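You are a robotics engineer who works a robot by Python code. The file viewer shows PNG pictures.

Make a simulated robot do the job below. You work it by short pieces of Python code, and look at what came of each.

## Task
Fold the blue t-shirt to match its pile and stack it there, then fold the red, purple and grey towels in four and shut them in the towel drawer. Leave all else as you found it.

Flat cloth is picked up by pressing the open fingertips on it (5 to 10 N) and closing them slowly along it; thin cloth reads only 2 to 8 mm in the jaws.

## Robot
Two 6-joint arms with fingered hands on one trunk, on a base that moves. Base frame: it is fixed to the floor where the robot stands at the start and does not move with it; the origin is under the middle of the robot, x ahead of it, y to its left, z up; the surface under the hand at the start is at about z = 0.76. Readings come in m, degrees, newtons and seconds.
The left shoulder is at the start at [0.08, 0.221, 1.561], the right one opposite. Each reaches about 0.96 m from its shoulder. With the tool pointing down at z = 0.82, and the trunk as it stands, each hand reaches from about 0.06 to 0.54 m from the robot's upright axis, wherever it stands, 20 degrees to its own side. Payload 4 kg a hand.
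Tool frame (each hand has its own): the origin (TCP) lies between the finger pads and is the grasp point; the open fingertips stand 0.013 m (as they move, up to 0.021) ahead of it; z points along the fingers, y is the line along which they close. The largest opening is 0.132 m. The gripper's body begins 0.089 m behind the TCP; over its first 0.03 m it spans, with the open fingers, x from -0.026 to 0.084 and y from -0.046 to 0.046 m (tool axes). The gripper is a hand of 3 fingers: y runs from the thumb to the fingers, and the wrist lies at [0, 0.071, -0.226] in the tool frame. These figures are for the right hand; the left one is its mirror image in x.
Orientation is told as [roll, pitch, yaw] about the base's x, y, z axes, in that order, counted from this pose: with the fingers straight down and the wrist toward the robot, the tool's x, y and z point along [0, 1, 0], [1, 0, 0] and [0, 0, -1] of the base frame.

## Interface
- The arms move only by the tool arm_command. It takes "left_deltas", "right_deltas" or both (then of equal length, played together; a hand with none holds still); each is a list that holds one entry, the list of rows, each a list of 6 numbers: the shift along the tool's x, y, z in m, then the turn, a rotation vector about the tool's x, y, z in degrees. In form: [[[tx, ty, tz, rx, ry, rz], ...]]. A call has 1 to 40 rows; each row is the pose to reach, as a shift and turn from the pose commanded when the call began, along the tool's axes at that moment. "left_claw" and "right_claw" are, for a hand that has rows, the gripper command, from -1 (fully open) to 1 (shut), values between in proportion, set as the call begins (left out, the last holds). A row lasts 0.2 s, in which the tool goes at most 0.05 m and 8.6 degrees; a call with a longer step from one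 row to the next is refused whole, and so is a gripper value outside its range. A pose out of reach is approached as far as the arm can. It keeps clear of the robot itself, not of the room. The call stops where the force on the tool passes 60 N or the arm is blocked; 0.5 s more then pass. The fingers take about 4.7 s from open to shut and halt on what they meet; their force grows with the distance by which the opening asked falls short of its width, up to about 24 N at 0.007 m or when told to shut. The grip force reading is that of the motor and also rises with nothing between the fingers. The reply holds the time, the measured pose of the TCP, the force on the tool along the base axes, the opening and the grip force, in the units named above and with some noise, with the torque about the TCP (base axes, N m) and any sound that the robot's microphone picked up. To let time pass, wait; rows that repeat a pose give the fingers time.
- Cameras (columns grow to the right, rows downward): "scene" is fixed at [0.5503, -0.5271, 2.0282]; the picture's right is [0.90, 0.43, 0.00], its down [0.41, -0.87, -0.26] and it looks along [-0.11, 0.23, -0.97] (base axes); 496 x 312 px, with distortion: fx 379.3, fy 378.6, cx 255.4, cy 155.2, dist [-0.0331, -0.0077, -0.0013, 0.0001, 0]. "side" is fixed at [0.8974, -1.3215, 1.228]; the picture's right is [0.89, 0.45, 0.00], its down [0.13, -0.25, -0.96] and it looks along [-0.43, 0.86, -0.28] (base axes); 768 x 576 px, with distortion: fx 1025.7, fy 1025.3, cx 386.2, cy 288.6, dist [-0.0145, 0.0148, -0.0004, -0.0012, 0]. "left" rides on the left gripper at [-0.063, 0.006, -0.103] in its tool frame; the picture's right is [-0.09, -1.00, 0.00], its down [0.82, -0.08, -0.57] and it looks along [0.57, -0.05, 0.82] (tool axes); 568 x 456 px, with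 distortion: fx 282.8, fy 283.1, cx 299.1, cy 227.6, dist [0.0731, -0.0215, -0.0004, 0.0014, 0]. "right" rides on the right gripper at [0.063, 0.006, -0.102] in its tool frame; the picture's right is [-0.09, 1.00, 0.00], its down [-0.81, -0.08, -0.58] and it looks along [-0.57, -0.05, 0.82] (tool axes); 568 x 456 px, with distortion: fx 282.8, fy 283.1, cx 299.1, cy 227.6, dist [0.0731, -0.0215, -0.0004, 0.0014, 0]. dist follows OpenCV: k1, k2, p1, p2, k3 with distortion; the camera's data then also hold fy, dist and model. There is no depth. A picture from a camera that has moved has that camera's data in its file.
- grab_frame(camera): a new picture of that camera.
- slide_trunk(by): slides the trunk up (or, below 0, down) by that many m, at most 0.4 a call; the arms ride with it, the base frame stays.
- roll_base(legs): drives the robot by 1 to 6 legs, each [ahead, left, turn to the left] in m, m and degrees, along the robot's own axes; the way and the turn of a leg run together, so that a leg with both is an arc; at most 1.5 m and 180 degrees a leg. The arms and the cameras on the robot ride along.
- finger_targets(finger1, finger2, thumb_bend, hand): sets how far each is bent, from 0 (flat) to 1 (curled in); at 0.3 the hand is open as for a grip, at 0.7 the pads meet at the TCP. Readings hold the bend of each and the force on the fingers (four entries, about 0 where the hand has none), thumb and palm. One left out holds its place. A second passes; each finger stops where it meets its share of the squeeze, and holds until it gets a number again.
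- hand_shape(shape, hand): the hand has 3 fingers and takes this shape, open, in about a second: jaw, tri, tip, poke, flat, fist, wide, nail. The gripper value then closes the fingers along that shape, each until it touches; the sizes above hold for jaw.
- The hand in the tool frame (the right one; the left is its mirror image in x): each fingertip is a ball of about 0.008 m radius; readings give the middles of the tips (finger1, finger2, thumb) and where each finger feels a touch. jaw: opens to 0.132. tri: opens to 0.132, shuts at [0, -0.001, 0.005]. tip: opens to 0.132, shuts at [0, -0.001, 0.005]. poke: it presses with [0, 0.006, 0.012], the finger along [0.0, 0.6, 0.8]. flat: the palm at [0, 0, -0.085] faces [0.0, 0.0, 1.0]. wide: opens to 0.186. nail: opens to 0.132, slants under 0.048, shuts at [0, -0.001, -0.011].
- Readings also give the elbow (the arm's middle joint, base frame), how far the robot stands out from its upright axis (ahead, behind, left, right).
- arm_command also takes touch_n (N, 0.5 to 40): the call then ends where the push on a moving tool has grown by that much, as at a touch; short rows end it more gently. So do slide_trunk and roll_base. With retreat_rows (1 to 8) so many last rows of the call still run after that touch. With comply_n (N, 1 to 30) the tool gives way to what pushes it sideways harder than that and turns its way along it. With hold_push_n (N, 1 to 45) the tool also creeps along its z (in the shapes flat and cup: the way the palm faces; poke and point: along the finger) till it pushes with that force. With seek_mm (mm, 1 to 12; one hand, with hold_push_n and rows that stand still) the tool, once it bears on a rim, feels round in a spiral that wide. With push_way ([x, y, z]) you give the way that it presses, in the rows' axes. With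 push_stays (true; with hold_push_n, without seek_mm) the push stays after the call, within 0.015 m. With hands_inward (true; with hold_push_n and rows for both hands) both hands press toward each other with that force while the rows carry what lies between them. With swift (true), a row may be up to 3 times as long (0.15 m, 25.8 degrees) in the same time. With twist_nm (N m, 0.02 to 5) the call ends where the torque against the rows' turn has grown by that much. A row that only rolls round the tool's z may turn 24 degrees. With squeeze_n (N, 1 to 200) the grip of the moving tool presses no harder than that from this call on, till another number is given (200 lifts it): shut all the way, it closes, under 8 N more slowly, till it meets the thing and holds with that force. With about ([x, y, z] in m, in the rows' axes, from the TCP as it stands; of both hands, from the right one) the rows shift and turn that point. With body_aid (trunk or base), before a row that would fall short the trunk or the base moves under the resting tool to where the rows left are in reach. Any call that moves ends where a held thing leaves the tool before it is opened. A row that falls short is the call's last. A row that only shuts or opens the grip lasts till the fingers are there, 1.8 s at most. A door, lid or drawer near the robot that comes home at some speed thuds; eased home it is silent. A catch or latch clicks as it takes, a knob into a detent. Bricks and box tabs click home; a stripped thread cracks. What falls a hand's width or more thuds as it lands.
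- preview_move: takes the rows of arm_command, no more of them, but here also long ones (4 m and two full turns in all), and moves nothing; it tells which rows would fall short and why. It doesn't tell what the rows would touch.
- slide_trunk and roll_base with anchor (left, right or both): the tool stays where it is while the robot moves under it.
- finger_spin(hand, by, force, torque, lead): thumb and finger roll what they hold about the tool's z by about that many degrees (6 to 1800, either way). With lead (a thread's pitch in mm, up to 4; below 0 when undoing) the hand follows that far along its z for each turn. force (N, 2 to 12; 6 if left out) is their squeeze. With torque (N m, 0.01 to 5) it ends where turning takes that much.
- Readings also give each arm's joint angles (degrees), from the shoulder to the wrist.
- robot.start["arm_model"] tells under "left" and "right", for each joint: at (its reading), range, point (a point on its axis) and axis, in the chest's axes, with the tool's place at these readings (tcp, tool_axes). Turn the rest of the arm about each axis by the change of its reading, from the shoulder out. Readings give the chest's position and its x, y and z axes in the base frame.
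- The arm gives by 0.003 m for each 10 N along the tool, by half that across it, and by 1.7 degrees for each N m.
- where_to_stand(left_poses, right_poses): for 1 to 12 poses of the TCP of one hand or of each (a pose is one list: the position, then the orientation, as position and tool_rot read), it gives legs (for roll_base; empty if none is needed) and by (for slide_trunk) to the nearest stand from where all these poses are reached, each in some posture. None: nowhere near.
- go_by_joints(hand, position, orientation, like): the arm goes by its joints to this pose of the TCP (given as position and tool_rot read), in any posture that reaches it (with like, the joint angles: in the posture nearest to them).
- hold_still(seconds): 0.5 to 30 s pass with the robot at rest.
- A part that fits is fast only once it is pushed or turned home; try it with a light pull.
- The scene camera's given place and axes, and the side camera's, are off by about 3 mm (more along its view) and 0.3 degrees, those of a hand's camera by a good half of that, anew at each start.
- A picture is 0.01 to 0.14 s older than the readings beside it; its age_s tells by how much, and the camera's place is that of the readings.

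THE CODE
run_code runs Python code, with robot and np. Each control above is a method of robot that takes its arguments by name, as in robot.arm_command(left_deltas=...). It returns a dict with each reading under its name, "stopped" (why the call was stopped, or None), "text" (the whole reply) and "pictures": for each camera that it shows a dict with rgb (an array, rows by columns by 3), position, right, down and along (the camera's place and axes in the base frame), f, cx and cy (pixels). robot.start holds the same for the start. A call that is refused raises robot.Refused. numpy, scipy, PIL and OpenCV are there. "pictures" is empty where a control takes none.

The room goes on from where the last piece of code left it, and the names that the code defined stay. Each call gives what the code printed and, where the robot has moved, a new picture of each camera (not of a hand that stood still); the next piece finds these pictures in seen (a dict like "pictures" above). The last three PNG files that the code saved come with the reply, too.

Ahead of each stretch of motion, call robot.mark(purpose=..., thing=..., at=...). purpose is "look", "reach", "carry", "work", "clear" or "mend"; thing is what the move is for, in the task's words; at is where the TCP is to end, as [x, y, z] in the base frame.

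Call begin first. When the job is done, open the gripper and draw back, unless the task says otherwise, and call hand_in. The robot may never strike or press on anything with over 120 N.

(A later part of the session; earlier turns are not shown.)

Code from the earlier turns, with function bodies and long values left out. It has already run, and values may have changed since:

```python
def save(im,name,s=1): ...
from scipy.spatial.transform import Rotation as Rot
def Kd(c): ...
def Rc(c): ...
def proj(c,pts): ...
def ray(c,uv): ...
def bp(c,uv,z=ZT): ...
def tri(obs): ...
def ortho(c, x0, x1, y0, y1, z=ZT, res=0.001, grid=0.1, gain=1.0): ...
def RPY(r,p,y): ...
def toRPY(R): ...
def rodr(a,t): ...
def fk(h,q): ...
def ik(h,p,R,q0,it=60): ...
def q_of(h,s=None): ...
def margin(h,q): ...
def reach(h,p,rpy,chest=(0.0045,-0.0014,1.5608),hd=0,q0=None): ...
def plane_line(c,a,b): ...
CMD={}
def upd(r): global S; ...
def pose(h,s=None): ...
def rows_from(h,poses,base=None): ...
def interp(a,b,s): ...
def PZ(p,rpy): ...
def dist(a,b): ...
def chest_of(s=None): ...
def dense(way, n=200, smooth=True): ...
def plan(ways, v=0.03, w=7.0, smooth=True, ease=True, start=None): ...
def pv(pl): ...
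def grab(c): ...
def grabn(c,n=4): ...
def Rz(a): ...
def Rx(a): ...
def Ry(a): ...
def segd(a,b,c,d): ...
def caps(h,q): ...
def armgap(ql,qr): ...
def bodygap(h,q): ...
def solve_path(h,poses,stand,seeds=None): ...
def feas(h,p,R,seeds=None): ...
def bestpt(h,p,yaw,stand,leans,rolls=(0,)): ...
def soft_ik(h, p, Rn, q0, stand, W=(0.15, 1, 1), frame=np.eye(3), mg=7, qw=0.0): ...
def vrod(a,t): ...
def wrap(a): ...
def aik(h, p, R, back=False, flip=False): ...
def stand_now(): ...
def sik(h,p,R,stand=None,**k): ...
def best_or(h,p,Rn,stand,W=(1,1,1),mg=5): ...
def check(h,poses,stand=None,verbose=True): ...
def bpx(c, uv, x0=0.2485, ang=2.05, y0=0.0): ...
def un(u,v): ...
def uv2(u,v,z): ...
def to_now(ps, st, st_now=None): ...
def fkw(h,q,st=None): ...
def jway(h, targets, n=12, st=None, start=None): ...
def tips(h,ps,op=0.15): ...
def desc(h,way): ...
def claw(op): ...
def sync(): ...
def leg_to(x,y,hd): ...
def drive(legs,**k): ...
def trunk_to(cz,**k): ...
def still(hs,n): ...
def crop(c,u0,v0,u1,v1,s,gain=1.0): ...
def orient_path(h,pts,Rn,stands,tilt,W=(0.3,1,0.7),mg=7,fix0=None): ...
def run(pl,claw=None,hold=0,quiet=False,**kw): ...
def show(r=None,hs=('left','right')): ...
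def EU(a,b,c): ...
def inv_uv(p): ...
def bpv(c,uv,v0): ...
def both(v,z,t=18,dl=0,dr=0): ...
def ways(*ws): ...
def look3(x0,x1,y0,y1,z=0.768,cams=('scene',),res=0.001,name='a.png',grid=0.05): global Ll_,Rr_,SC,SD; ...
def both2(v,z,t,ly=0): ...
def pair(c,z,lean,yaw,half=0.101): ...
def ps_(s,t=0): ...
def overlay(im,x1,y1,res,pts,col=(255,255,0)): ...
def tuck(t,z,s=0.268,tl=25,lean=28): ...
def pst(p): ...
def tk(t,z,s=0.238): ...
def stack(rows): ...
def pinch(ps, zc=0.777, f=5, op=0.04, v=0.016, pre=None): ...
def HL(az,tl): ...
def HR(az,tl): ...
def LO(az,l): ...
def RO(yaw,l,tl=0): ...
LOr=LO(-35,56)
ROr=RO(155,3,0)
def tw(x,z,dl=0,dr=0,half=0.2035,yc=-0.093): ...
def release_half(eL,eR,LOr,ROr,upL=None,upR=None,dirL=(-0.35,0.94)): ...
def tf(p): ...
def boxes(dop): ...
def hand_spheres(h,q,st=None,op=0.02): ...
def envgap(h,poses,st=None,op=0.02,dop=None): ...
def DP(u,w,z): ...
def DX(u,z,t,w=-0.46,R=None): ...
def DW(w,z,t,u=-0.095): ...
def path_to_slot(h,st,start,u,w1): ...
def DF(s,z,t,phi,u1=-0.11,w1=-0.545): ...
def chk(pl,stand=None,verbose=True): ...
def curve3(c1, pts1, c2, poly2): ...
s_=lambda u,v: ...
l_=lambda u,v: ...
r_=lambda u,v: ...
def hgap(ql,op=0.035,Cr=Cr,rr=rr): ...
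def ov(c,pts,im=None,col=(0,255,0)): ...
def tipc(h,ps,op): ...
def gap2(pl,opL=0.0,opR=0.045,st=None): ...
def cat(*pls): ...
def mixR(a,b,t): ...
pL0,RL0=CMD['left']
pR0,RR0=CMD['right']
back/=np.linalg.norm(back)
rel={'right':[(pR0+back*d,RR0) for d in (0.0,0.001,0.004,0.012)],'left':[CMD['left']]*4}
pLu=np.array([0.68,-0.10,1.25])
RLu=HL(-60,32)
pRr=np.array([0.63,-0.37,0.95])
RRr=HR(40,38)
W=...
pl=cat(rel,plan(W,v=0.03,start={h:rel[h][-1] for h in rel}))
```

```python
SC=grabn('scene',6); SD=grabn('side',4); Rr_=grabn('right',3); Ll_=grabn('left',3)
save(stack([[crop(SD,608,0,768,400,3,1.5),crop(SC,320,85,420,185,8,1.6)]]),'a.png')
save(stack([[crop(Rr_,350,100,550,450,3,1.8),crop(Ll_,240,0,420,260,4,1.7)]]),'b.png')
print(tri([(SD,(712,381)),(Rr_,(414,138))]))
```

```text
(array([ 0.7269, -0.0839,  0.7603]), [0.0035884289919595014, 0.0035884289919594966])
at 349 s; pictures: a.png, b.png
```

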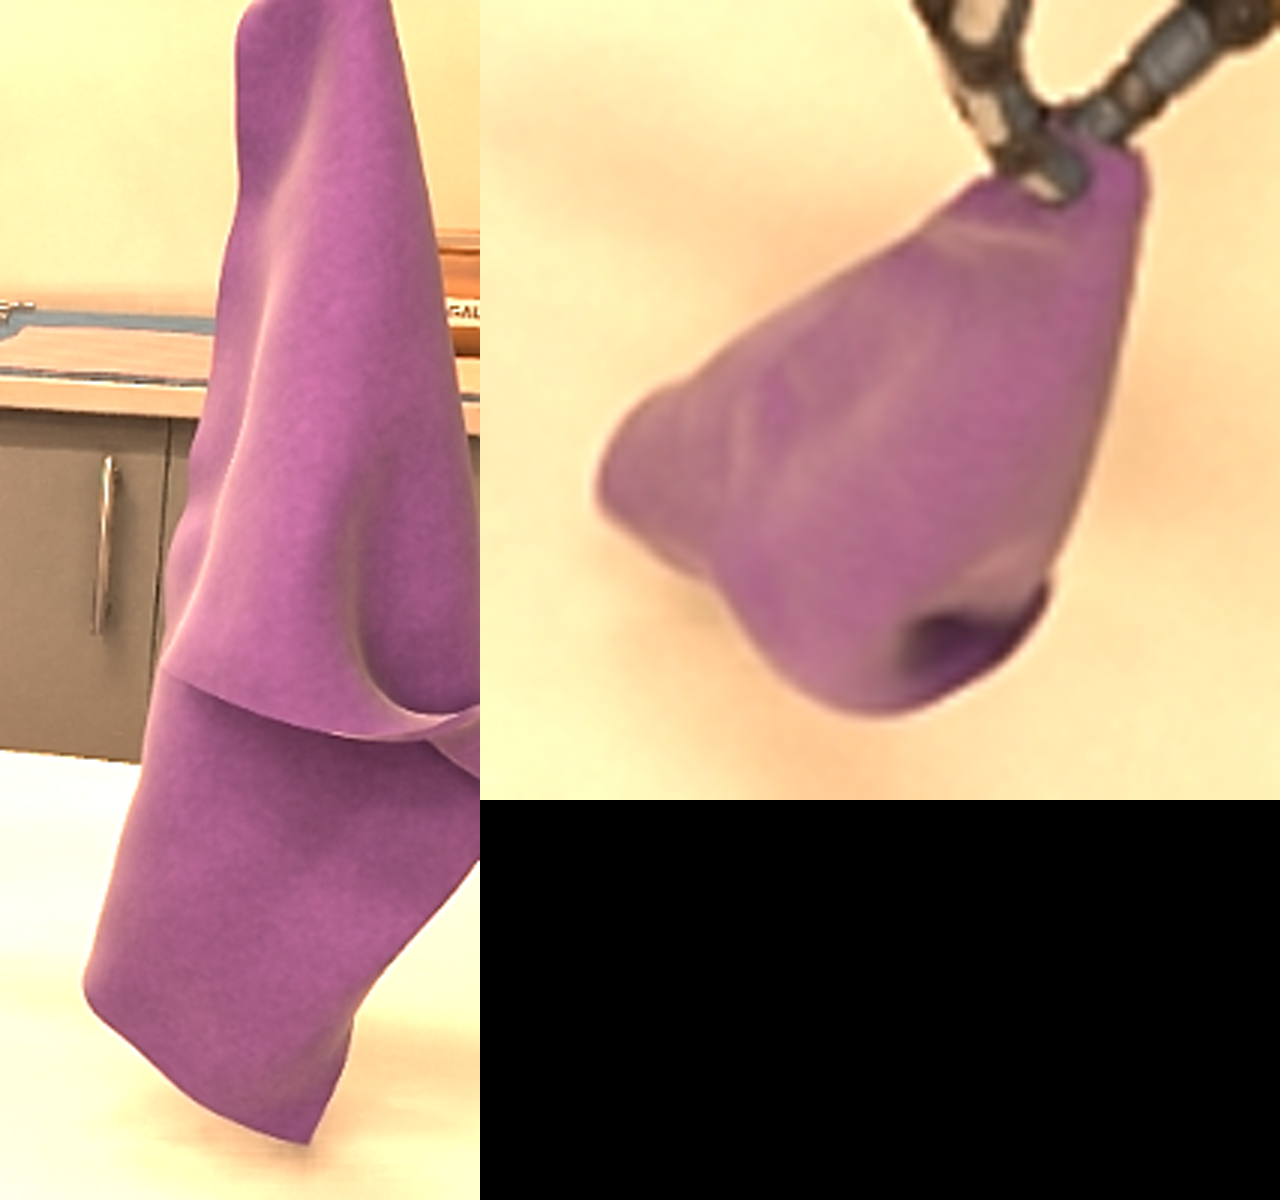

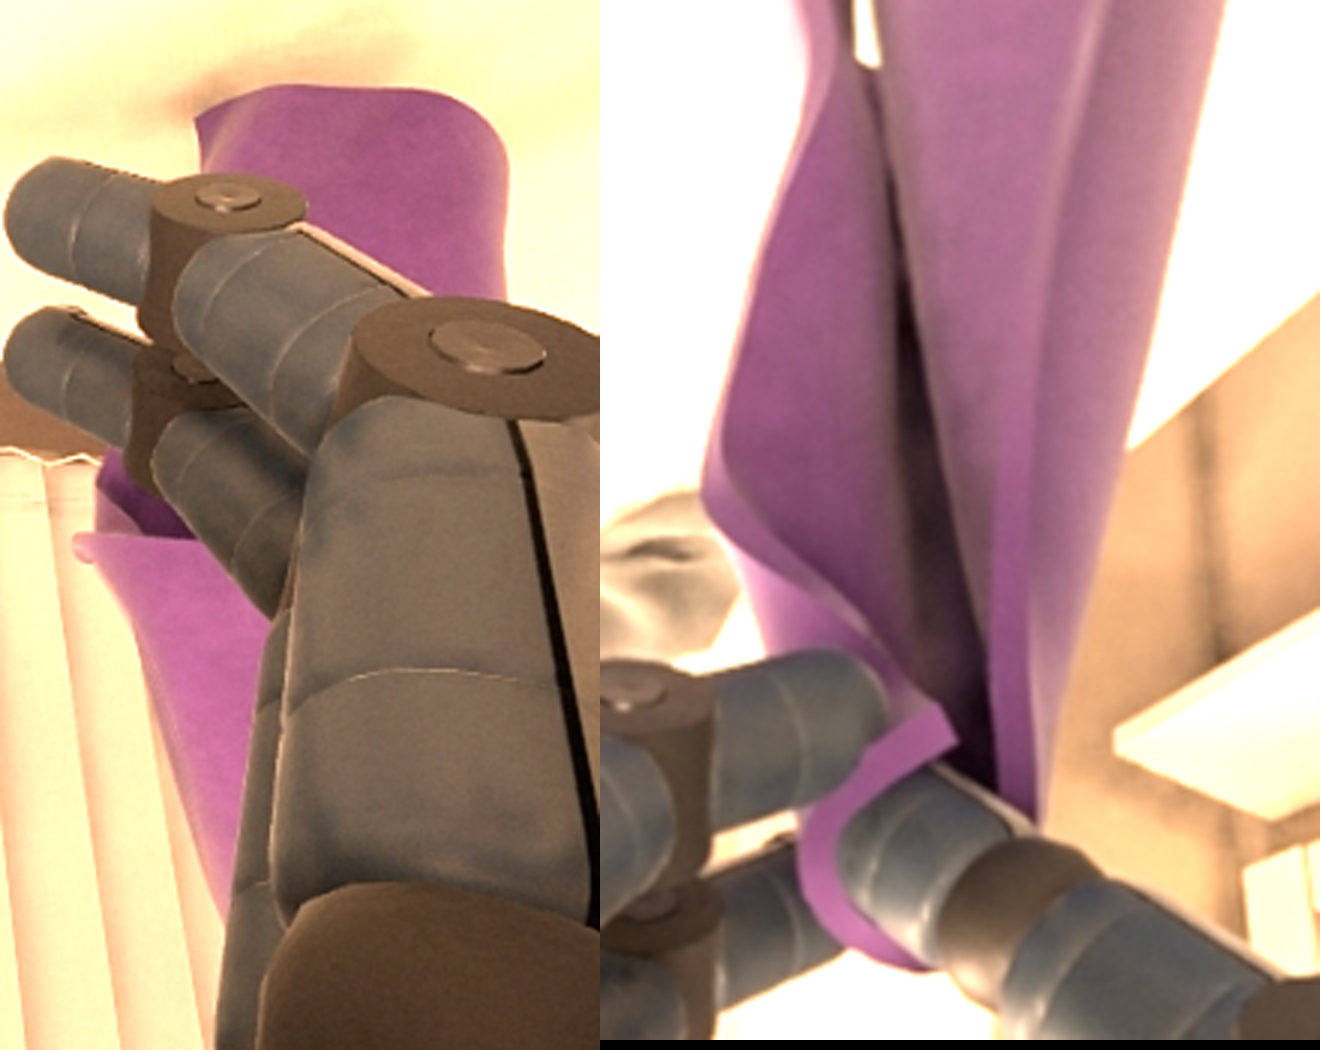

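```python
print('B',tri([(SD,(661.5,220)),(SC,(348,152))]),tri([(SD,(661.5,220)),(SC,(350,158))]),tri([(SD,(661.5,220)),(SC,(349,145))]))
print('fold',tri([(SD,(636,331)),(SC,(335,146))]),tri([(SD,(636,331)),(Rr_,(516,150))]))
# long edge in the left camera: rays, cut at heights
for uv in [(342,190),(345,110),(352,50),(362,2)]:
    v=ray(Ll_,uv)[0]; p=np.array(Ll_['position']); print(uv,[ (p+v*t).round(3).tolist() for t in (0.12,0.16,0.2,0.25,0.3,0.4)])
print(Ll_['position'])
save(crop(Ll_,240,0,420,130,6,1.2),'a.png')
```

```text
B (array([ 0.6664, -0.1498,  0.9743]), [0.001606973846124689, 0.001606973846124561]) (array([ 0.6738, -0.1668,  0.979 ]), [0.005601768818058532, 0.005601768818058617]) (array([ 0.6618, -0.127 ,  0.9694]), [0.0015524184856923924, 0.0015524184856925394])
fold (array([ 0.6356, -0.0934,  0.8182]), [0.0029275547534065526, 0.0029275547534064177]) (array([ 0.6274, -0.0576,  0.8139]), [0.008194510649652488, 0.008194510649652497])
(342, 190) [[0.692, -0.085, 1.242], [0.715, -0.11, 1.222], [0.739, -0.135, 1.202], [0.768, -0.167, 1.176], [0.798, -0.198, 1.151], [0.857, -0.261, 1.1]]
(345, 110) [[0.68, -0.071, 1.218], [0.7, -0.091, 1.19], [0.719, -0.111, 1.162], [0.744, -0.137, 1.126], [0.768, -0.162, 1.091], [0.817, -0.213, 1.02]]
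(352, 50) [[0.672, -0.058, 1.206], [0.689, -0.075, 1.174], [0.706, -0.091, 1.141], [0.727, -0.111, 1.101], [0.748, -0.132, 1.06], [0.79, -0.173, 0.979]]
(362, 2) [[0.667, -0.049, 1.2], [0.682, -0.062, 1.165], [0.697, -0.075, 1.13], [0.716, -0.092, 1.087], [0.735, -0.108, 1.044], [0.773, -0.141, 0.957]]
[ 0.6213 -0.0096  1.3034]
at 349 s; pictures: a.png
```

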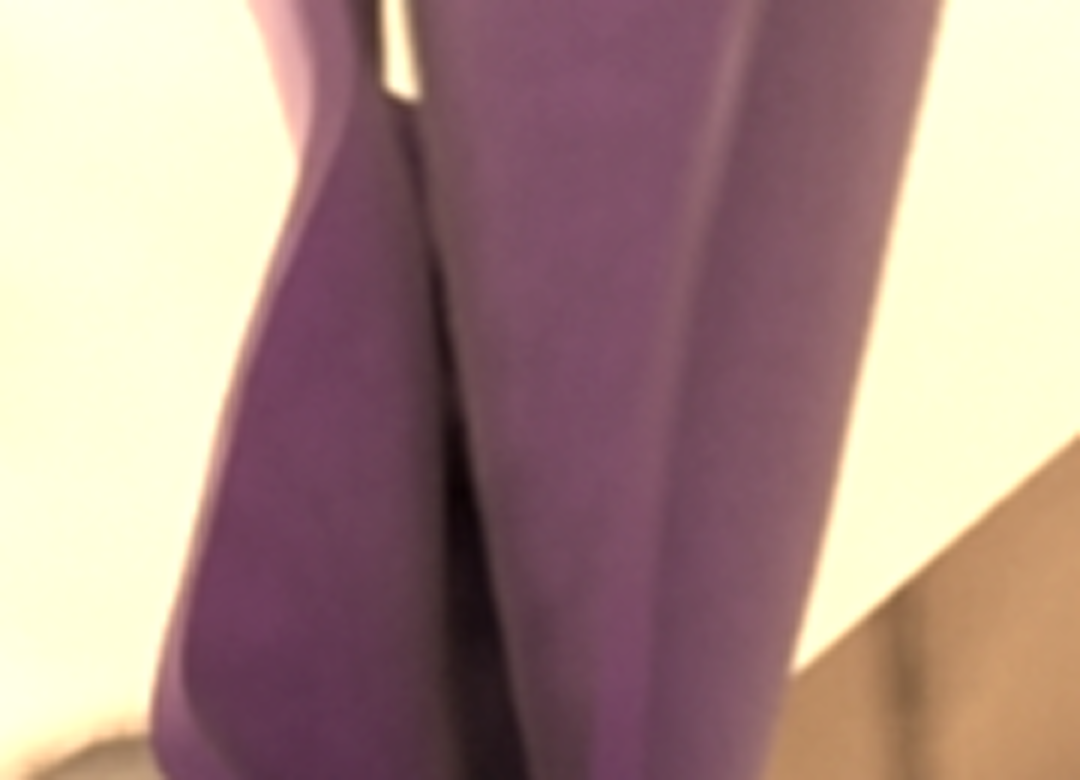

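```python
print(robot.start['arm_model']['left'] if isinstance(robot.start['arm_model']['left'],list) else {k:(v if k!='joints' else [j['range'] for j in v]) for k,v in robot.start['arm_model']['left'].items()})
def HLr(az,tl,ro): return Rz(az)@Ry(-tl)@Rx(ro)@RPY(0,0,-90)
print(HLr(-150,0,30)[:,2])
for x,y in [(0.55,-0.2),(0.6,-0.2),(0.66,-0.2),(0.55,-0.3),(0.6,-0.3),(0.66,-0.3),(0.5,-0.38),(0.6,-0.4)]:
    line=[]
    for az in (-110,-125,-140,-155):
        c=[(tl,ro) for tl in (0,15,30,45) for ro in (0,15,30,45)]
        q,m=sik('left',[x,y,1.25],np.array([HLr(az,*a) for a in c])); i=m.argmax()
        line.append('%d:%.0f%s'%(az,m[i],c[i]))
    print(x,y,line,q[i].round(0))
for x,y in [(0.55,-0.25),(0.62,-0.25),(0.68,-0.25),(0.62,-0.35),(0.68,-0.35),(0.6,-0.45)]:
    print(x,y,[(az,[int(sik('right',[x,y,0.85],HR(az,t))[1][0]) for t in (25,40,55)]) for az in (70,90,110,130)])
```

```text
{'at': [-15.49, 36.98, 0.0, 35.51, 10.61, -111.04, 15.88], 'range': [[-107.0, 107.0], [-66.0, 124.0], [0.0, 0.0], [2.0, 147.0], [-164.0, 164.0], [-115.0, 115.0], [-172.0, 172.0]], 'point': [[0.0752, 0.2223, 0.1038], [0.0755, 0.2222, 0.0002], [0.141, 0.2041, -0.0895], [0.3229, 0.1536, -0.2758], [0.4127, 0.1287, -0.3446], [0.6266, 0.0694, -0.4139], [0.5819, 0.0694, -0.4677]], 'axis': [[-0.0029, 0.0009, 1.0], [-0.2671, -0.9637, 0.0001], [0.0, 0.0, 0.0], [-0.2671, -0.9637, 0.0001], [-0.9199, 0.255, 0.298], [-0.2096, -0.9618, 0.1759], [0.6397, 0.0012, 0.7686]], 'slides': [False, False, False, False, False, False, False], 'tcp': [0.5568, 0.0692, -0.6398], 'tool_axes': [[-0.0008, 1.0, -0.0009], [1.0, 0.0008, 0.0041], [0.0041, -0.0009, -1.0]]}
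[ 0.25  -0.433 -0.866]
0.55 -0.2 ['-110:14(45, 0)', '-125:10(45, 0)', '-140:7(15, 45)', '-155:14(30, 45)'] [-15. -12. 131.  65. -61. 158.]
0.6 -0.2 ['-110:18(45, 0)', '-125:11(45, 45)', '-140:12(15, 45)', '-155:18(15, 45)'] [-16.  -7. 129.  62. -61. 146.]
0.66 -0.2 ['-110:19(45, 30)', '-125:6(45, 45)', '-140:18(0, 45)', '-155:28(15, 45)'] [-13.   2. 119.  65. -62. 144.]
0.55 -0.3 ['-110:22(45, 0)', '-125:20(45, 15)', '-140:10(45, 45)', '-155:16(0, 45)'] [-42.  -9. 131.  35. -44. 151.]
0.6 -0.3 ['-110:27(45, 0)', '-125:22(45, 30)', '-140:3(45, 45)', '-155:22(0, 45)'] [-36.  -3. 125.  42. -47. 146.]
0.66 -0.3 ['-110:30(0, 45)', '-125:29(45, 45)', '-140:8(0, 45)', '-155:30(0, 45)'] [-31.   5. 117.  48. -49. 140.]
0.5 -0.38 ['-110:30(0, 30)', '-125:26(45, 0)', '-140:23(45, 45)', '-155:2(45, 45)'] [ -46.   -4.  120.   40.  -38. -170.]
0.6 -0.4 ['-110:38(0, 45)', '-125:34(45, 30)', '-140:20(45, 45)', '-155:16(0, 45)'] [-48.   7. 114.  28. -40. 156.]
0.55 -0.25 [(70, [40, 8, 43]), (90, [4, 29, 40]), (110, [30, 39, 28]), (130, [46, 37, 7])]
0.62 -0.25 [(70, [33, 2, 40]), (90, [3, 27, 28]), (110, [30, 34, 5]), (130, [40, 18, -18])]
0.68 -0.25 [(70, [29, 2, 29]), (90, [5, 29, 10]), (110, [32, 17, -17]), (130, [24, -14, -29])]
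0.62 -0.35 [(70, [-5, 24, 34]), (90, [25, 37, 18]), (110, [43, 27, -13]), (130, [36, 8, -24])]
0.68 -0.35 [(70, [-7, 22, 23]), (90, [24, 27, -11]), (110, [32, 4, -23]), (130, [19, -18, -34])]
0.6 -0.45 [(70, [21, 35, 24]), (90, [40, 32, -10]), (110, [40, 16, -20]), (130, [31, -12, -29])]
at 349 s; pictures: none, as the robot has not moved
```

```python
al=np.radians(50); dT=np.array([np.sin(al),0,np.cos(al)])
def feat(R):
    d=R@dT; return 'z az %.0f el %.0f | diag az %.0f el %.0f | x az %.0f el %.0f | y el %.0f'%(np.degrees(np.arctan2(R[1,2],R[0,2])),np.degrees(np.arcsin(R[2,2])),np.degrees(np.arctan2(d[1],d[0])),np.degrees(np.arcsin(d[2])),np.degrees(np.arctan2(R[1,0],R[0,0])),np.degrees(np.arcsin(R[2,0])),np.degrees(np.arcsin(R[2,1])))
print(feat(RLu))
for p in ([0.68,-0.12,1.28],[0.66,-0.2,1.28]):
  print(p)
  for az in (-45,-60,-75,-90):
    for tl,ro in ((0,30),(0,45),(0,60),(20,45),(20,60)):
        R=Rz(az)@Ry(-tl)@Rx(ro)@RPY(0,0,-90); q,m=sik('left',p,R)
        print(' ',az,tl,ro,m.round(0),q[0].round(0),feat(R))
```

```text
z az -60 el -58 | diag az -60 el -8 | x az -60 el 32 | y el 0
[0.68, -0.12, 1.28]
  -45 0 30 [11.] [ -46.   20.  110.  -75. -104. -129.] z az 45 el -60 | diag az -22 el -34 | x az -45 el 0 | y el -30
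  -45 0 45 [18.] [ -51.   17.  106.  -89.  -97. -122.] z az 45 el -45 | diag az -14 el -27 | x az -45 el 0 | y el -45
  -45 0 60 [22.] [ -54.   14.  100. -102.  -93. -115.] z az 45 el -30 | diag az -9 el -19 | x az -45 el 0 | y el -60
  -45 20 45 [19.] [ -51.   11.  112.  -88.  -96. -104.] z az 26 el -42 | diag az -18 el -10 | x az -45 el 20 | y el -42
  -45 20 60 [18.] [ -54.   11.  103. -103.  -97.  -96.] z az 34 el -28 | diag az -11 el -2 | x az -45 el 20 | y el -54
  -60 0 30 [21.] [ -46.   15.  119.  -66.  -94. -135.] z az 30 el -60 | diag az -37 el -34 | x az -60 el 0 | y el -30
  -60 0 45 [30.] [ -51.    9.  116.  -80.  -85. -127.] z az 30 el -45 | diag az -29 el -27 | x az -60 el 0 | y el -45
  -60 0 60 [35.] [ -54.    5.  111.  -96.  -80. -115.] z az 30 el -30 | diag az -24 el -19 | x az -60 el 0 | y el -60
  -60 20 45 [25.] [ -50.    4.  122.  -79.  -83. -107.] z az 11 el -42 | diag az -33 el -10 | x az -60 el 20 | y el -42
  -60 20 60 [32.] [-53.   3. 114. -97. -83. -95.] z az 19 el -28 | diag az -26 el -2 | x az -60 el 20 | y el -54
  -75 0 30 [21.] [ -43.   10.  126.  -53.  -84. -144.] z az 15 el -60 | diag az -52 el -34 | x az -75 el 0 | y el -30
  -75 0 45 [22.] [ -48.    2.  125.  -68.  -72. -132.] z az 15 el -45 | diag az -44 el -27 | x az -75 el 0 | y el -45
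  -75 0 60 [26.] [ -51.   -3.  121.  -88.  -64. -116.] z az 15 el -30 | diag az -39 el -19 | x az -75 el 0 | y el -60
  -75 20 45 [17.] [ -45.   -3.  130.  -65.  -68. -113.] z az -4 el -42 | diag az -48 el -10 | x az -75 el 20 | y el -42
  -75 20 60 [24.] [-50.  -6. 123. -89. -66. -95.] z az 4 el -28 | diag az -41 el -2 | x az -75 el 20 | y el -54
  -90 0 30 [15.] [ -38.    5.  132.  -36.  -76. -155.] z az 0 el -60 | diag az -67 el -34 | x az -90 el 0 | y el -30
  -90 0 45 [15.] [ -42.   -4.  132.  -51.  -58. -142.] z az 0 el -45 | diag az -59 el -27 | x az -90 el 0 | y el -45
  -90 0 60 [19.] [ -45.  -11.  128.  -76.  -45. -119.] z az 0 el -30 | diag az -54 el -19 | x az -90 el 0 | y el -60
  -90 20 45 [12.] [ -36.   -8.  135.  -45.  -53. -125.] z az -19 el -42 | diag az -63 el -10 | x az -90 el 20 | y el -42
  -90 20 60 [18.] [-42. -13. 129. -77. -46. -98.] z az -11 el -28 | diag az -56 el -2 | x az -90 el 20 | y el -54
[0.66, -0.2, 1.28]
  -45 0 30 [6.] [ -54.   27.  100.  -79. -109. -123.] z az 45 el -60 | diag az -22 el -34 | x az -45 el 0 | y el -30
  -45 0 45 [11.] [ -58.   24.   94.  -92. -104. -118.] z az 45 el -45 | diag az -14 el -27 | x az -45 el 0 | y el -45
  -45 0 60 [14.] [ -61.   22.   87. -105. -101. -113.] z az 45 el -30 | diag az -9 el -19 | x az -45 el 0 | y el -60
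  -45 20 45 [12.] [ -59.   19.  102.  -92. -103. -100.] z az 26 el -42 | diag az -18 el -10 | x az -45 el 20 | y el -42
  -45 20 60 [11.] [ -61.   20.   91. -106. -104.  -94.] z az 34 el -28 | diag az -11 el -2 | x az -45 el 20 | y el -54
  -60 0 30 [16.] [ -55.   21.  109.  -71.  -99. -130.] z az 30 el -60 | diag az -37 el -34 | x az -60 el 0 | y el -30
  -60 0 45 [23.] [ -59.   17.  106.  -85.  -92. -123.] z az 30 el -45 | diag az -29 el -27 | x az -60 el 0 | y el -45
  -60 0 60 [28.] [ -62.   13.  100. -100.  -87. -114.] z az 30 el -30 | diag az -24 el -19 | x az -60 el 0 | y el -60
  -60 20 45 [25.] [ -59.   11.  113.  -84.  -90. -104.] z az 11 el -42 | diag az -33 el -10 | x az -60 el 20 | y el -42
  -60 20 60 [24.] [ -62.   11.  103. -100.  -91.  -94.] z az 19 el -28 | diag az -26 el -2 | x az -60 el 20 | y el -54
  -75 0 30 [26.] [ -53.   15.  118.  -60.  -89. -138.] z az 15 el -60 | diag az -52 el -34 | x az -75 el 0 | y el -30
  -75 0 45 [31.] [ -58.    9.  116.  -75.  -79. -128.] z az 15 el -45 | diag az -44 el -27 | x az -75 el 0 | y el -45
  -75 0 60 [35.] [ -61.    5.  112.  -93.  -73. -115.] z az 15 el -30 | diag az -39 el -19 | x az -75 el 0 | y el -60
  -75 20 45 [25.] [ -56.    4.  122.  -73.  -76. -109.] z az -4 el -42 | diag az -48 el -10 | x az -75 el 20 | y el -42
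  -75 20 60 [33.] [-60.   2. 114. -93. -75. -95.] z az 4 el -28 | diag az -41 el -2 | x az -75 el 20 | y el -54
  -90 0 30 [22.] [ -50.   10.  125.  -46.  -80. -147.] z az 0 el -60 | diag az -67 el -34 | x az -90 el 0 | y el -30
  -90 0 45 [22.] [ -54.    3.  125.  -62.  -66. -135.] z az 0 el -45 | diag az -59 el -27 | x az -90 el 0 | y el -45
  -90 0 60 [26.] [ -57.   -3.  121.  -83.  -56. -117.] z az 0 el -30 | diag az -54 el -19 | x az -90 el 0 | y el -60
  -90 20 45 [18.] [ -50.   -2.  129.  -58.  -61. -117.] z az -19 el -42 | diag az -63 el -10 | x az -90 el 20 | y el -42
  -90 20 60 [24.] [-55.  -6. 123. -84. -58. -96.] z az -11 el -28 | diag az -56 el -2 | x az -90 el 20 | y el -54
at 349 s; pictures: none, as the robot has not moved
```

```python
pLv=np.array([0.665,-0.12,1.285]); RLv=HLr(-90,0,55)
pl=plan({'left':[(np.array([0.675,-0.107,1.275]),mixR(RLu,RLv,0.3)),(pLv,RLv)]},v=0.02,w=6)
if chk(pl):
    robot.mark(purpose='work',thing='purple towel',at=pLv.tolist())
    run(pl,hold=2)
    SC=grabn('scene',3); SD=grabn('side',2); Rr_=grab('right'); Ll_=grab('left')
```

```text
left margin 10.7 (row 5/12) jump 5.6 body 0.12 worst q [ -36.   -1.  136.  -39.  -72. -132.] end [ -46.  -10.  132.  -68.  -51. -128.]
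  arm gap 0.189 body 0.124 first step 2
t 353.1 stopped  base [0.1673, -0.141, 0.3] cz 1.5833
  left [0.6656, -0.12, 1.2847] [-0.3, 55.1, 179.8] F [1.0, -0.7, -1.1] T [0.0, -0.02, 0.07] open 0.0 gf 24.0 q [-47, -10, 132, -68, -51, -128]
at 354 s; pictures: scene, left, side
```

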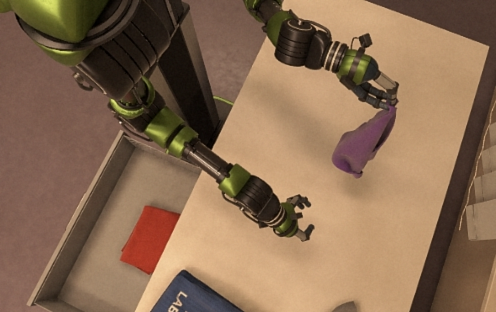

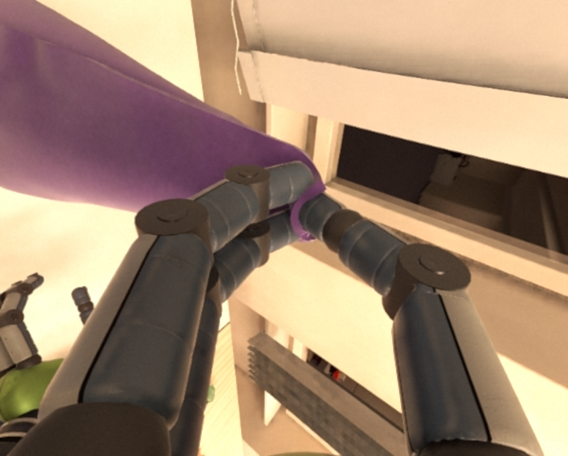

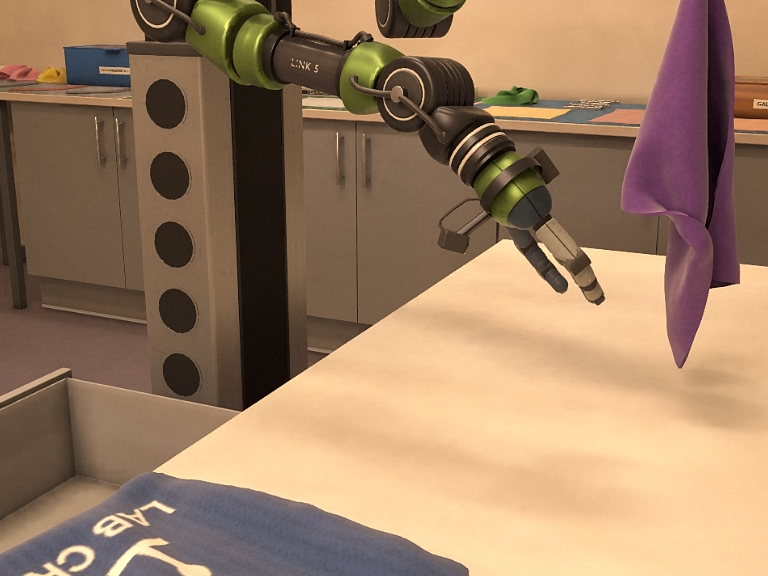

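```python
SC=grabn('scene',5); SD=grabn('side',3); Rr_=grabn('right',3); Ll_=grabn('left',2)
save(stack([[crop(SD,608,0,768,400,3,1.5),crop(SC,315,90,415,190,8,1.6)]]),'a.png')
save(stack([[crop(Rr_,350,100,568,450,3,1.8),crop(Ll_,0,0,340,260,2,1.5)]]),'b.png')
```

```text
at 356 s; pictures: a.png, b.png
```

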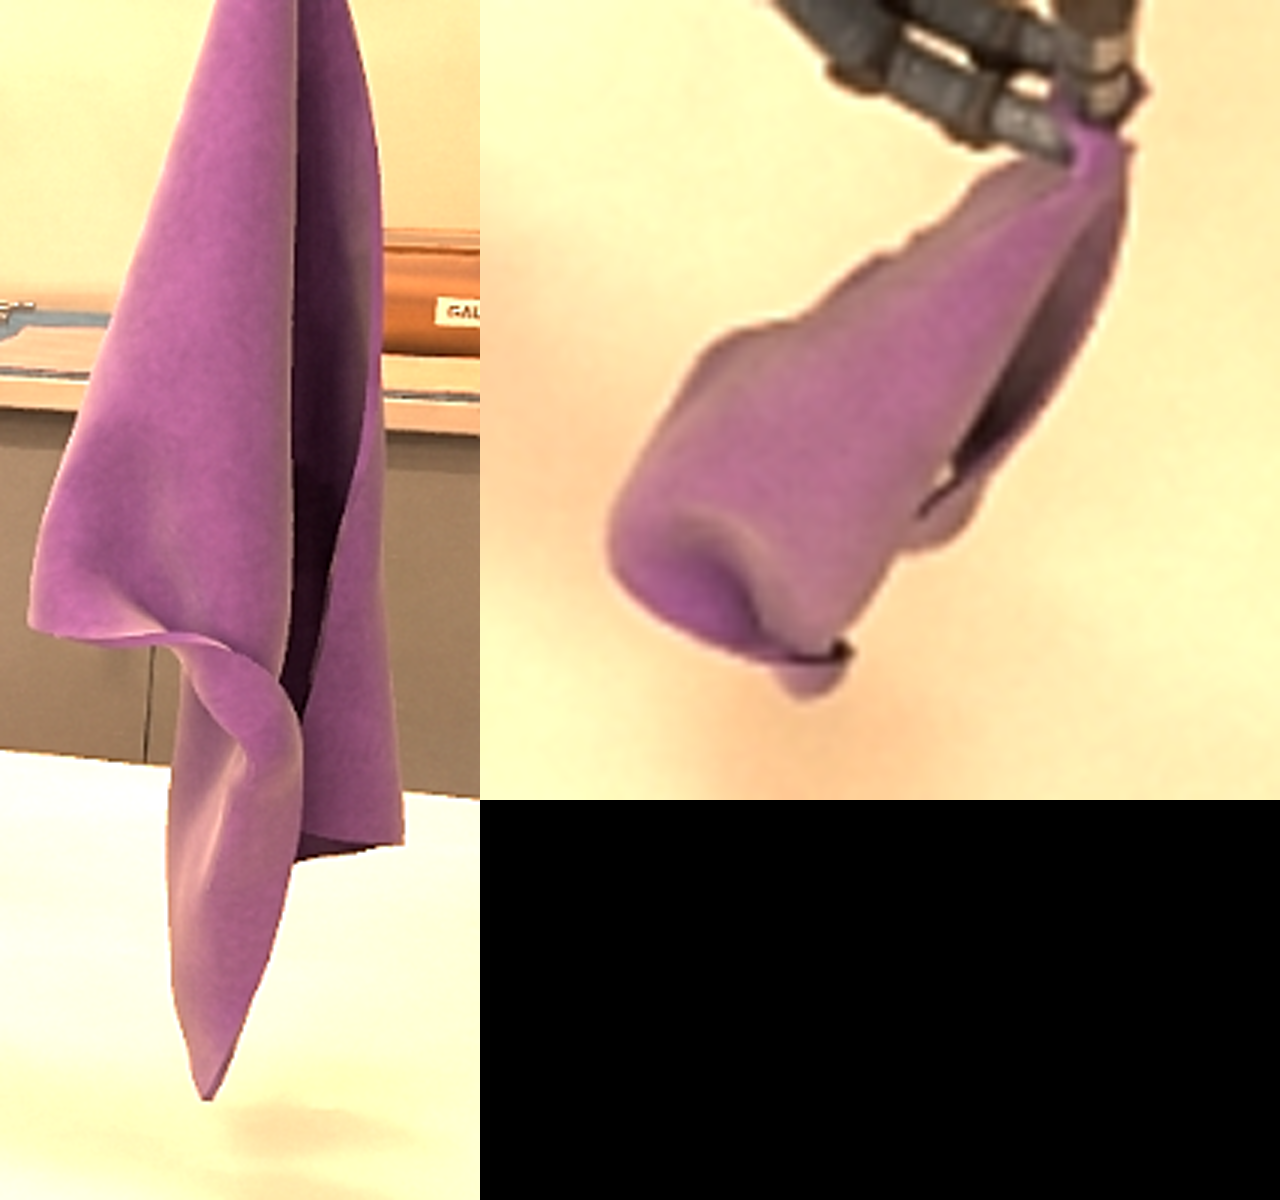

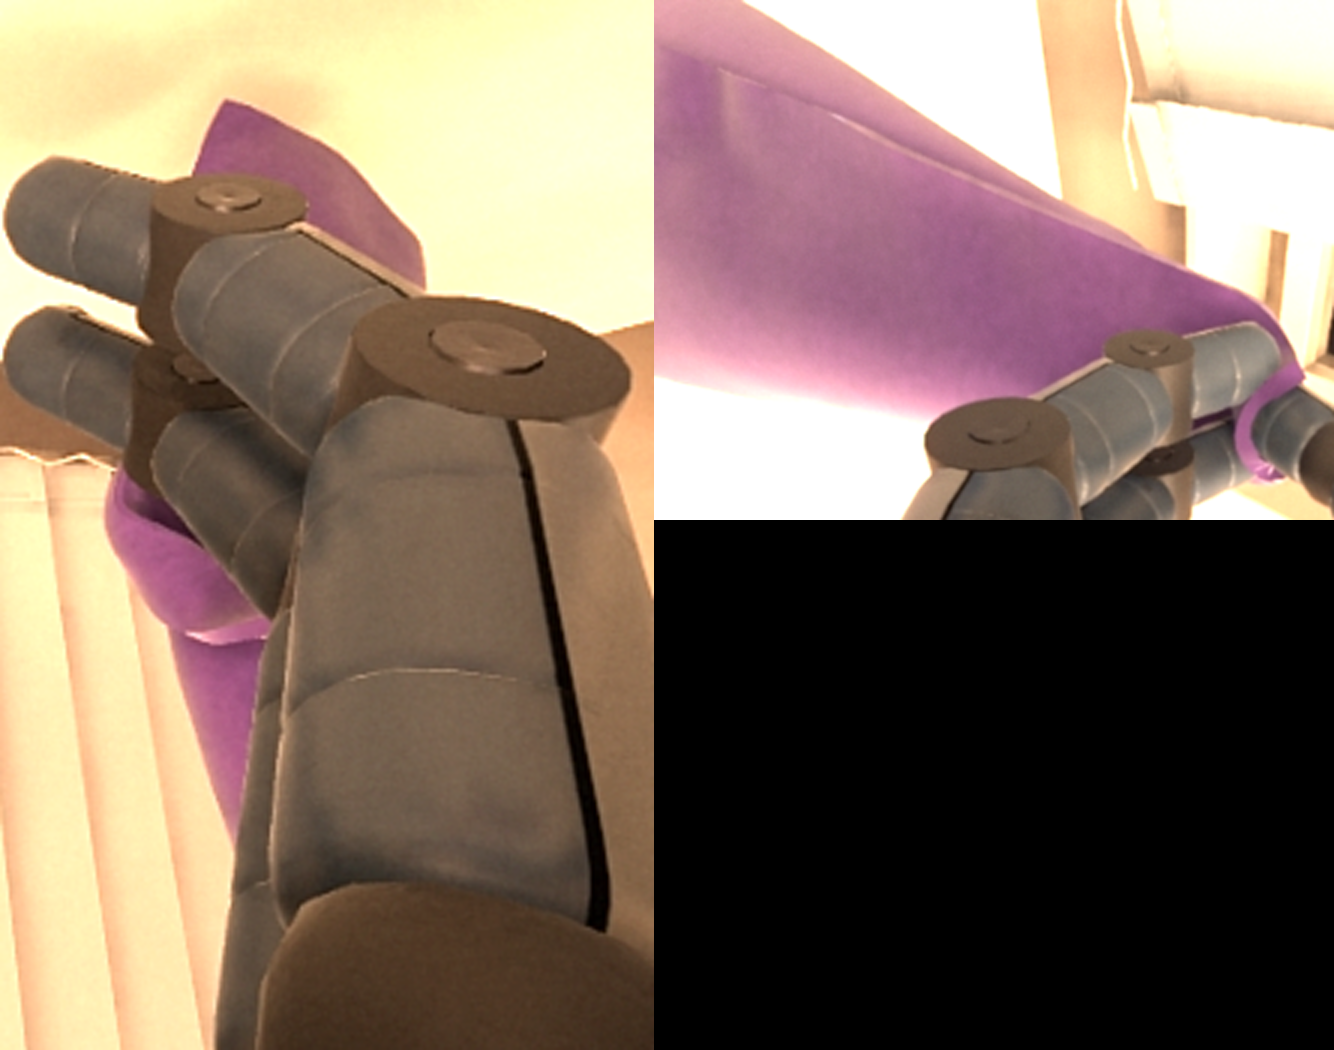

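```python
sd=lambda u,v:(608+u/3,v/3); sc=lambda u,v:(315+(u-480)/8,90+v/8)
print('C',tri([(SD,sd(208,1100)),(Rr_,(350+227/3,100+100/3))]))
print('Dfold',tri([(SD,sd(402,845)),(SC,sc(965,535))]),tri([(SD,sd(402,845)),(SC,sc(975,500))]))
print('Dtip',tri([(SD,sd(300,830)),(SC,sc(905,552))]))
print('front fold',tri([(SD,sd(303,730)),(SC,sc(850,652))]))
print('left fold',tri([(SD,sd(30,625)),(SC,sc(610,540))]))
E=curve3(SD,[sd(380,250),sd(365,440),sd(335,560),sd(315,680)],SC,[sc(1125,200),sc(1090,300),sc(1030,400),sc(985,450),sc(950,485),sc(920,520)])
F=curve3(SD,[sd(295,100),sd(293,300),sd(292,500),sd(283,650)],SC,[sc(1085,190),sc(1020,310),sc(950,460),sc(900,540),sc(850,630)])
save(stack([[crop(SD,670,170,760,320,7,1.9),crop(SC,345,125,390,185,14,1.7)]]),'a.png')
for az in (-105,-120,-135):
    for tl,ro in ((0,45),(0,55),(20,55),(30,45)):
        for p in ([0.665,-0.12,1.285],[0.68,-0.16,1.285]):
            R=HLr(az,tl,ro); q,m=sik('left',p,R); print(az,tl,ro,p,m.round(0),q[0].round(0),feat(R))
```

```text
C (array([ 0.6908, -0.1228,  0.7875]), [0.0023039964892377944, 0.0023039964892380173])
Dfold (array([ 0.7566, -0.1016,  0.9001]), [0.00285437753818523, 0.002854377538185014]) (array([ 0.7553, -0.0853,  0.8959]), [0.0034987835856733476, 0.0034987835856735107])
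Dtip (array([ 0.7286, -0.1236,  0.9095]), [0.010717521580187387, 0.010717521580187343])
front fold (array([ 0.7254, -0.1826,  0.9602]), [0.0005938999352039839, 0.0005938999352038626])
left fold (array([ 0.6264, -0.1918,  0.9921]), [0.002581273729282625, 0.002581273729282678])
(734.6666666666666, 83.33333333333333) [ 0.7252 -0.1051  1.1276] [0.0001 0.0001]
(729.6666666666666, 146.66666666666666) [ 0.7286 -0.1221  1.059 ] [0.0001 0.0001]
(719.6666666666666, 186.66666666666666) [ 0.7242 -0.1388  1.0159] [0. 0.]
(713.0, 226.66666666666666) [ 0.7247 -0.13    0.9691] [0.0052 0.0052]
(706.3333333333334, 33.333333333333336) [ 0.697  -0.1471  1.183 ] [0. 0.]
(705.6666666666666, 100.0) [ 0.7057 -0.1679  1.114 ] [0. 0.]
(705.3333333333334, 166.66666666666666) [ 0.7126 -0.1752  1.0431] [0. 0.]
(702.3333333333334, 216.66666666666666) [ 0.7169 -0.185   0.99  ] [0.0013 0.0013]
-105 0 45 [0.665, -0.12, 1.285] [8.] [ -34.  -10.  139.  -26.  -48. -160.] z az -15 el -45 | diag az -74 el -27 | x az -105 el 0 | y el -45
-105 0 45 [0.68, -0.16, 1.285] [14.] [ -39.   -4.  133.  -32.  -50. -156.] z az -15 el -45 | diag az -74 el -27 | x az -105 el 0 | y el -45
-105 0 55 [0.665, -0.12, 1.285] [11.] [ -36.  -15.  136.  -40.  -32. -146.] z az -15 el -35 | diag az -70 el -22 | x az -105 el 0 | y el -55
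-105 0 55 [0.68, -0.16, 1.285] [16.] [ -40.  -10.  131.  -46.  -36. -142.] z az -15 el -35 | diag az -70 el -22 | x az -105 el 0 | y el -55
-105 20 55 [0.665, -0.12, 1.285] [10.] [ -30.  -17.  137.  -35.  -30. -130.] z az -28 el -33 | diag az -73 el -5 | x az -105 el 20 | y el -50
-105 20 55 [0.68, -0.16, 1.285] [15.] [ -36.  -11.  132.  -43.  -34. -124.] z az -28 el -33 | diag az -73 el -5 | x az -105 el 20 | y el -50
-105 30 45 [0.665, -0.12, 1.285] [8.] [ -23.  -13.  139.   -7.  -41. -144.] z az -42 el -38 | diag az -78 el -1 | x az -105 el 30 | y el -38
-105 30 45 [0.68, -0.16, 1.285] [13.] [ -29.   -8.  134.  -17.  -42. -137.] z az -42 el -38 | diag az -78 el -1 | x az -105 el 30 | y el -38
-120 0 45 [0.665, -0.12, 1.285] [1.] [-22. -10. 139.  11. -45. 171.] z az -30 el -45 | diag az -89 el -27 | x az -120 el 0 | y el -45
-120 0 45 [0.68, -0.16, 1.285] [-6.] [-29.  -6. 135.   2. -44. 178.] z az -30 el -45 | diag az -89 el -27 | x az -120 el 0 | y el -45
-120 0 55 [0.665, -0.12, 1.285] [8.] [-22. -16. 137.  18. -27. 164.] z az -30 el -35 | diag az -85 el -22 | x az -120 el 0 | y el -55
-120 0 55 [0.68, -0.16, 1.285] [-5.] [-29. -11. 133.   4. -27. 177.] z az -30 el -35 | diag az -85 el -22 | x az -120 el 0 | y el -55
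-120 20 55 [0.665, -0.12, 1.285] [-5.] [-16. -16. 136.  27. -28. 177.] z az -43 el -33 | diag az -88 el -5 | x az -120 el 20 | y el -50
-120 20 55 [0.68, -0.16, 1.285] [2.] [ -23.  -11.  132.   11.  -27. -170.] z az -43 el -33 | diag az -88 el -5 | x az -120 el 20 | y el -50
-120 30 45 [0.665, -0.12, 1.285] [-3.] [ -11.  -10.  136.   31.  -46. -175.] z az -57 el -38 | diag az -93 el -1 | x az -120 el 30 | y el -38
-120 30 45 [0.68, -0.16, 1.285] [5.] [ -18.   -6.  132.   22.  -43. -167.] z az -57 el -38 | diag az -93 el -1 | x az -120 el 30 | y el -38
-135 0 45 [0.665, -0.12, 1.285] [10.] [-12.  -7. 137.  43. -54. 148.] z az -45 el -45 | diag az -104 el -27 | x az -135 el 0 | y el -45
-135 0 45 [0.68, -0.16, 1.285] [14.] [-18.  -4. 133.  36. -51. 153.] z az -45 el -45 | diag az -104 el -27 | x az -135 el 0 | y el -45
-135 0 55 [0.665, -0.12, 1.285] [13.] [-10. -13. 134.  59. -43. 133.] z az -45 el -35 | diag az -100 el -22 | x az -135 el 0 | y el -55
-135 0 55 [0.68, -0.16, 1.285] [16.] [-17.  -9. 131.  50. -38. 139.] z az -45 el -35 | diag az -100 el -22 | x az -135 el 0 | y el -55
-135 20 55 [0.665, -0.12, 1.285] [15.] [ -6. -11. 132.  61. -44. 151.] z az -58 el -33 | diag az -103 el -5 | x az -135 el 20 | y el -50
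-135 20 55 [0.68, -0.16, 1.285] [15.] [-13.  -7. 129.  54. -39. 157.] z az -58 el -33 | diag az -103 el -5 | x az -135 el 20 | y el -50
-135 30 45 [0.665, -0.12, 1.285] [4.] [ -3.  -4. 130.  55. -58. 168.] z az -72 el -38 | diag az -108 el -1 | x az -135 el 30 | y el -38
-135 30 45 [0.68, -0.16, 1.285] [-0.] [-10.  -1. 127.  49. -54. 172.] z az -72 el -38 | diag az -108 el -1 | x az -135 el 30 | y el -38
at 356 s; pictures: a.png
```

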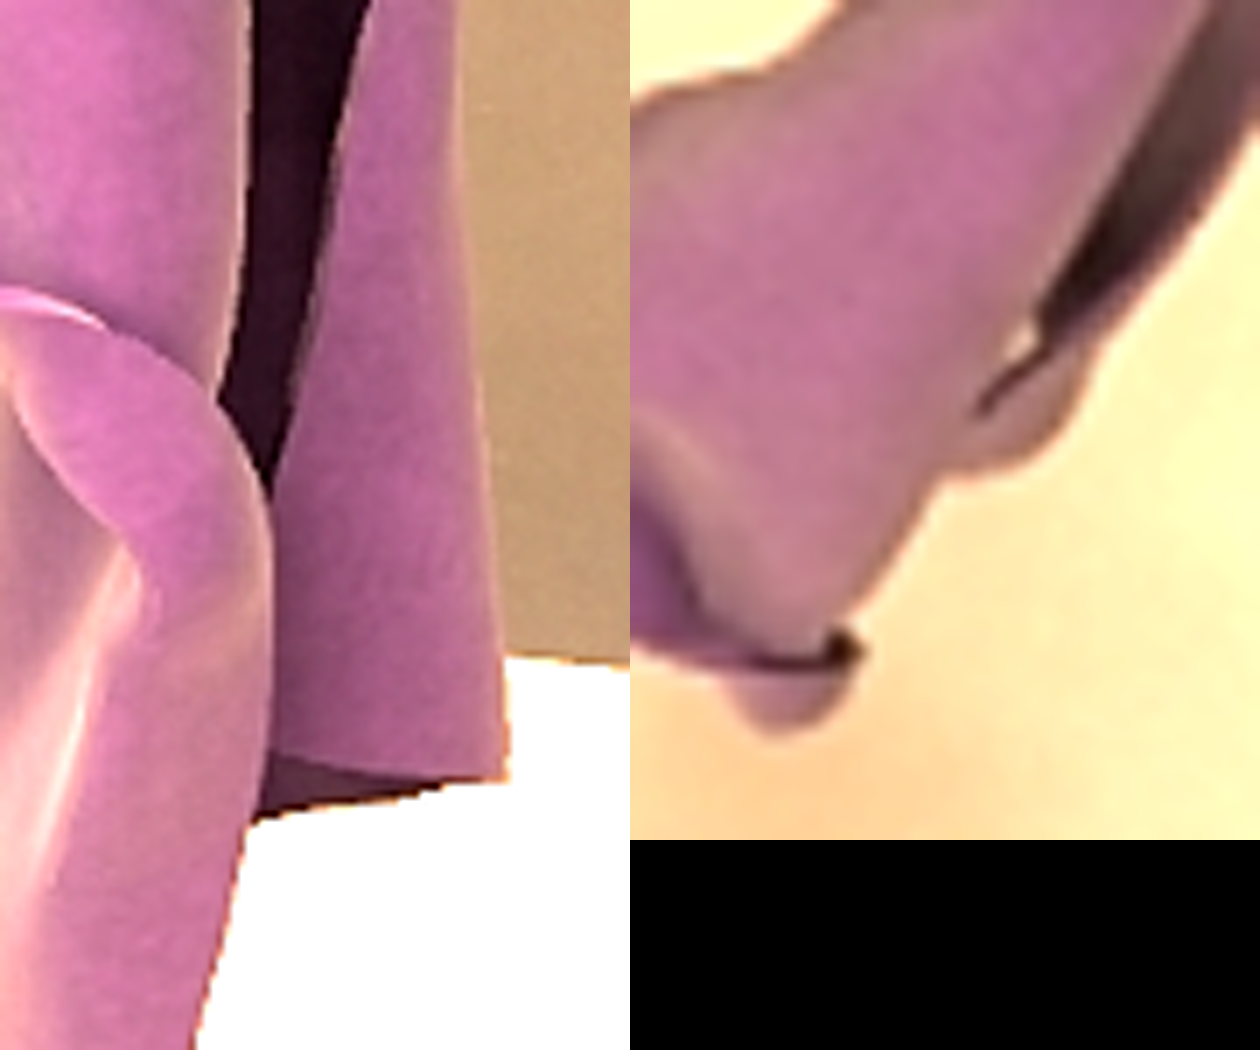

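```python
rr_=lambda u,v:(350+u/3,100+v/3)
Cc,e=tri([(SD,sd(208,1100)),(Rr_,rr_(227,100))]); print(Cc,e)
print('edge toward front'); G1=curve3(Rr_,[rr_(212,130),rr_(195,172)],SD,[sd(208,1100),sd(245,1010),sd(275,930),sd(297,860),sd(302,760)])
print('edge toward back'); G2=curve3(Rr_,[rr_(280,122),rr_(335,152),rr_(380,200),rr_(420,243)],SD,[sd(208,1100),sd(188,1060),sd(174,1000),sd(167,900),sd(168,820),sd(180,680)])
print('alt'); G3=curve3(Rr_,[rr_(280,122),rr_(335,152),rr_(380,200),rr_(420,243)],SD,[sd(208,1100),sd(245,1010),sd(275,930),sd(297,860),sd(402,845)])
for az in (55,65,75,85):
    print(az,[ (t,int(sik('right',[0.69,-0.125,0.815],HR(az,t))[1][0]),sik('right',[0.69,-0.125,0.815],HR(az,t))[0][0].round(0).tolist()) for t in (45,58)])
save(crop(SD,650,260,730,380,8,1.7),'a.png')
```

```text
[ 0.6908 -0.1228  0.7875] [0.0023039964892377944, 0.0023039964892380173]
edge toward front
(420.6666666666667, 143.33333333333334) [ 0.6949 -0.1301  0.7988] [0. 0.]
(415.0, 157.33333333333334) [ 0.7006 -0.138   0.8171] [0.0002 0.0002]
edge toward back
(443.3333333333333, 140.66666666666666) [ 0.6814 -0.102   0.7937] [0.0001 0.0001]
(461.6666666666667, 150.66666666666666) [ 0.671  -0.0849  0.8081] [0.0001 0.0001]
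(476.6666666666667, 166.66666666666669) [ 0.6637 -0.0738  0.8304] [0.0002 0.0002]
(490.0, 181.0) [ 0.6583 -0.0624  0.8494] [0. 0.]
alt
(443.3333333333333, 140.66666666666666) [ 0.6879 -0.0867  0.7847] [0.0002 0.0002]
(461.6666666666667, 150.66666666666666) [ 0.6858 -0.045   0.7872] [0.0001 0.0001]
(476.6666666666667, 166.66666666666669) [ 0.6868 -0.0065  0.8007] [0. 0.]
(490.0, 181.0) [0.6874 0.0295 0.8142] [0.0001 0.0001]
55 [(45, 22, [-26.0, 7.0, 45.0, -102.0, -18.0, -9.0]), (58, 4, [-23.0, 12.0, 26.0, -156.0, -29.0, 52.0])]
65 [(45, 20, [-21.0, 8.0, 43.0, -141.0, -8.0, 22.0]), (58, -9, [-17.0, 18.0, 15.0, 174.0, -32.0, 72.0])]
75 [(45, 16, [-16.0, 11.0, 38.0, 133.0, -10.0, 99.0]), (58, -12, [-11.0, 21.0, 12.0, 150.0, -35.0, 86.0])]
85 [(45, 7, [-12.0, 17.0, 30.0, 113.0, -20.0, 110.0]), (58, -16, [-8.0, 23.0, 12.0, 129.0, -39.0, 98.0])]
at 356 s; pictures: a.png
```

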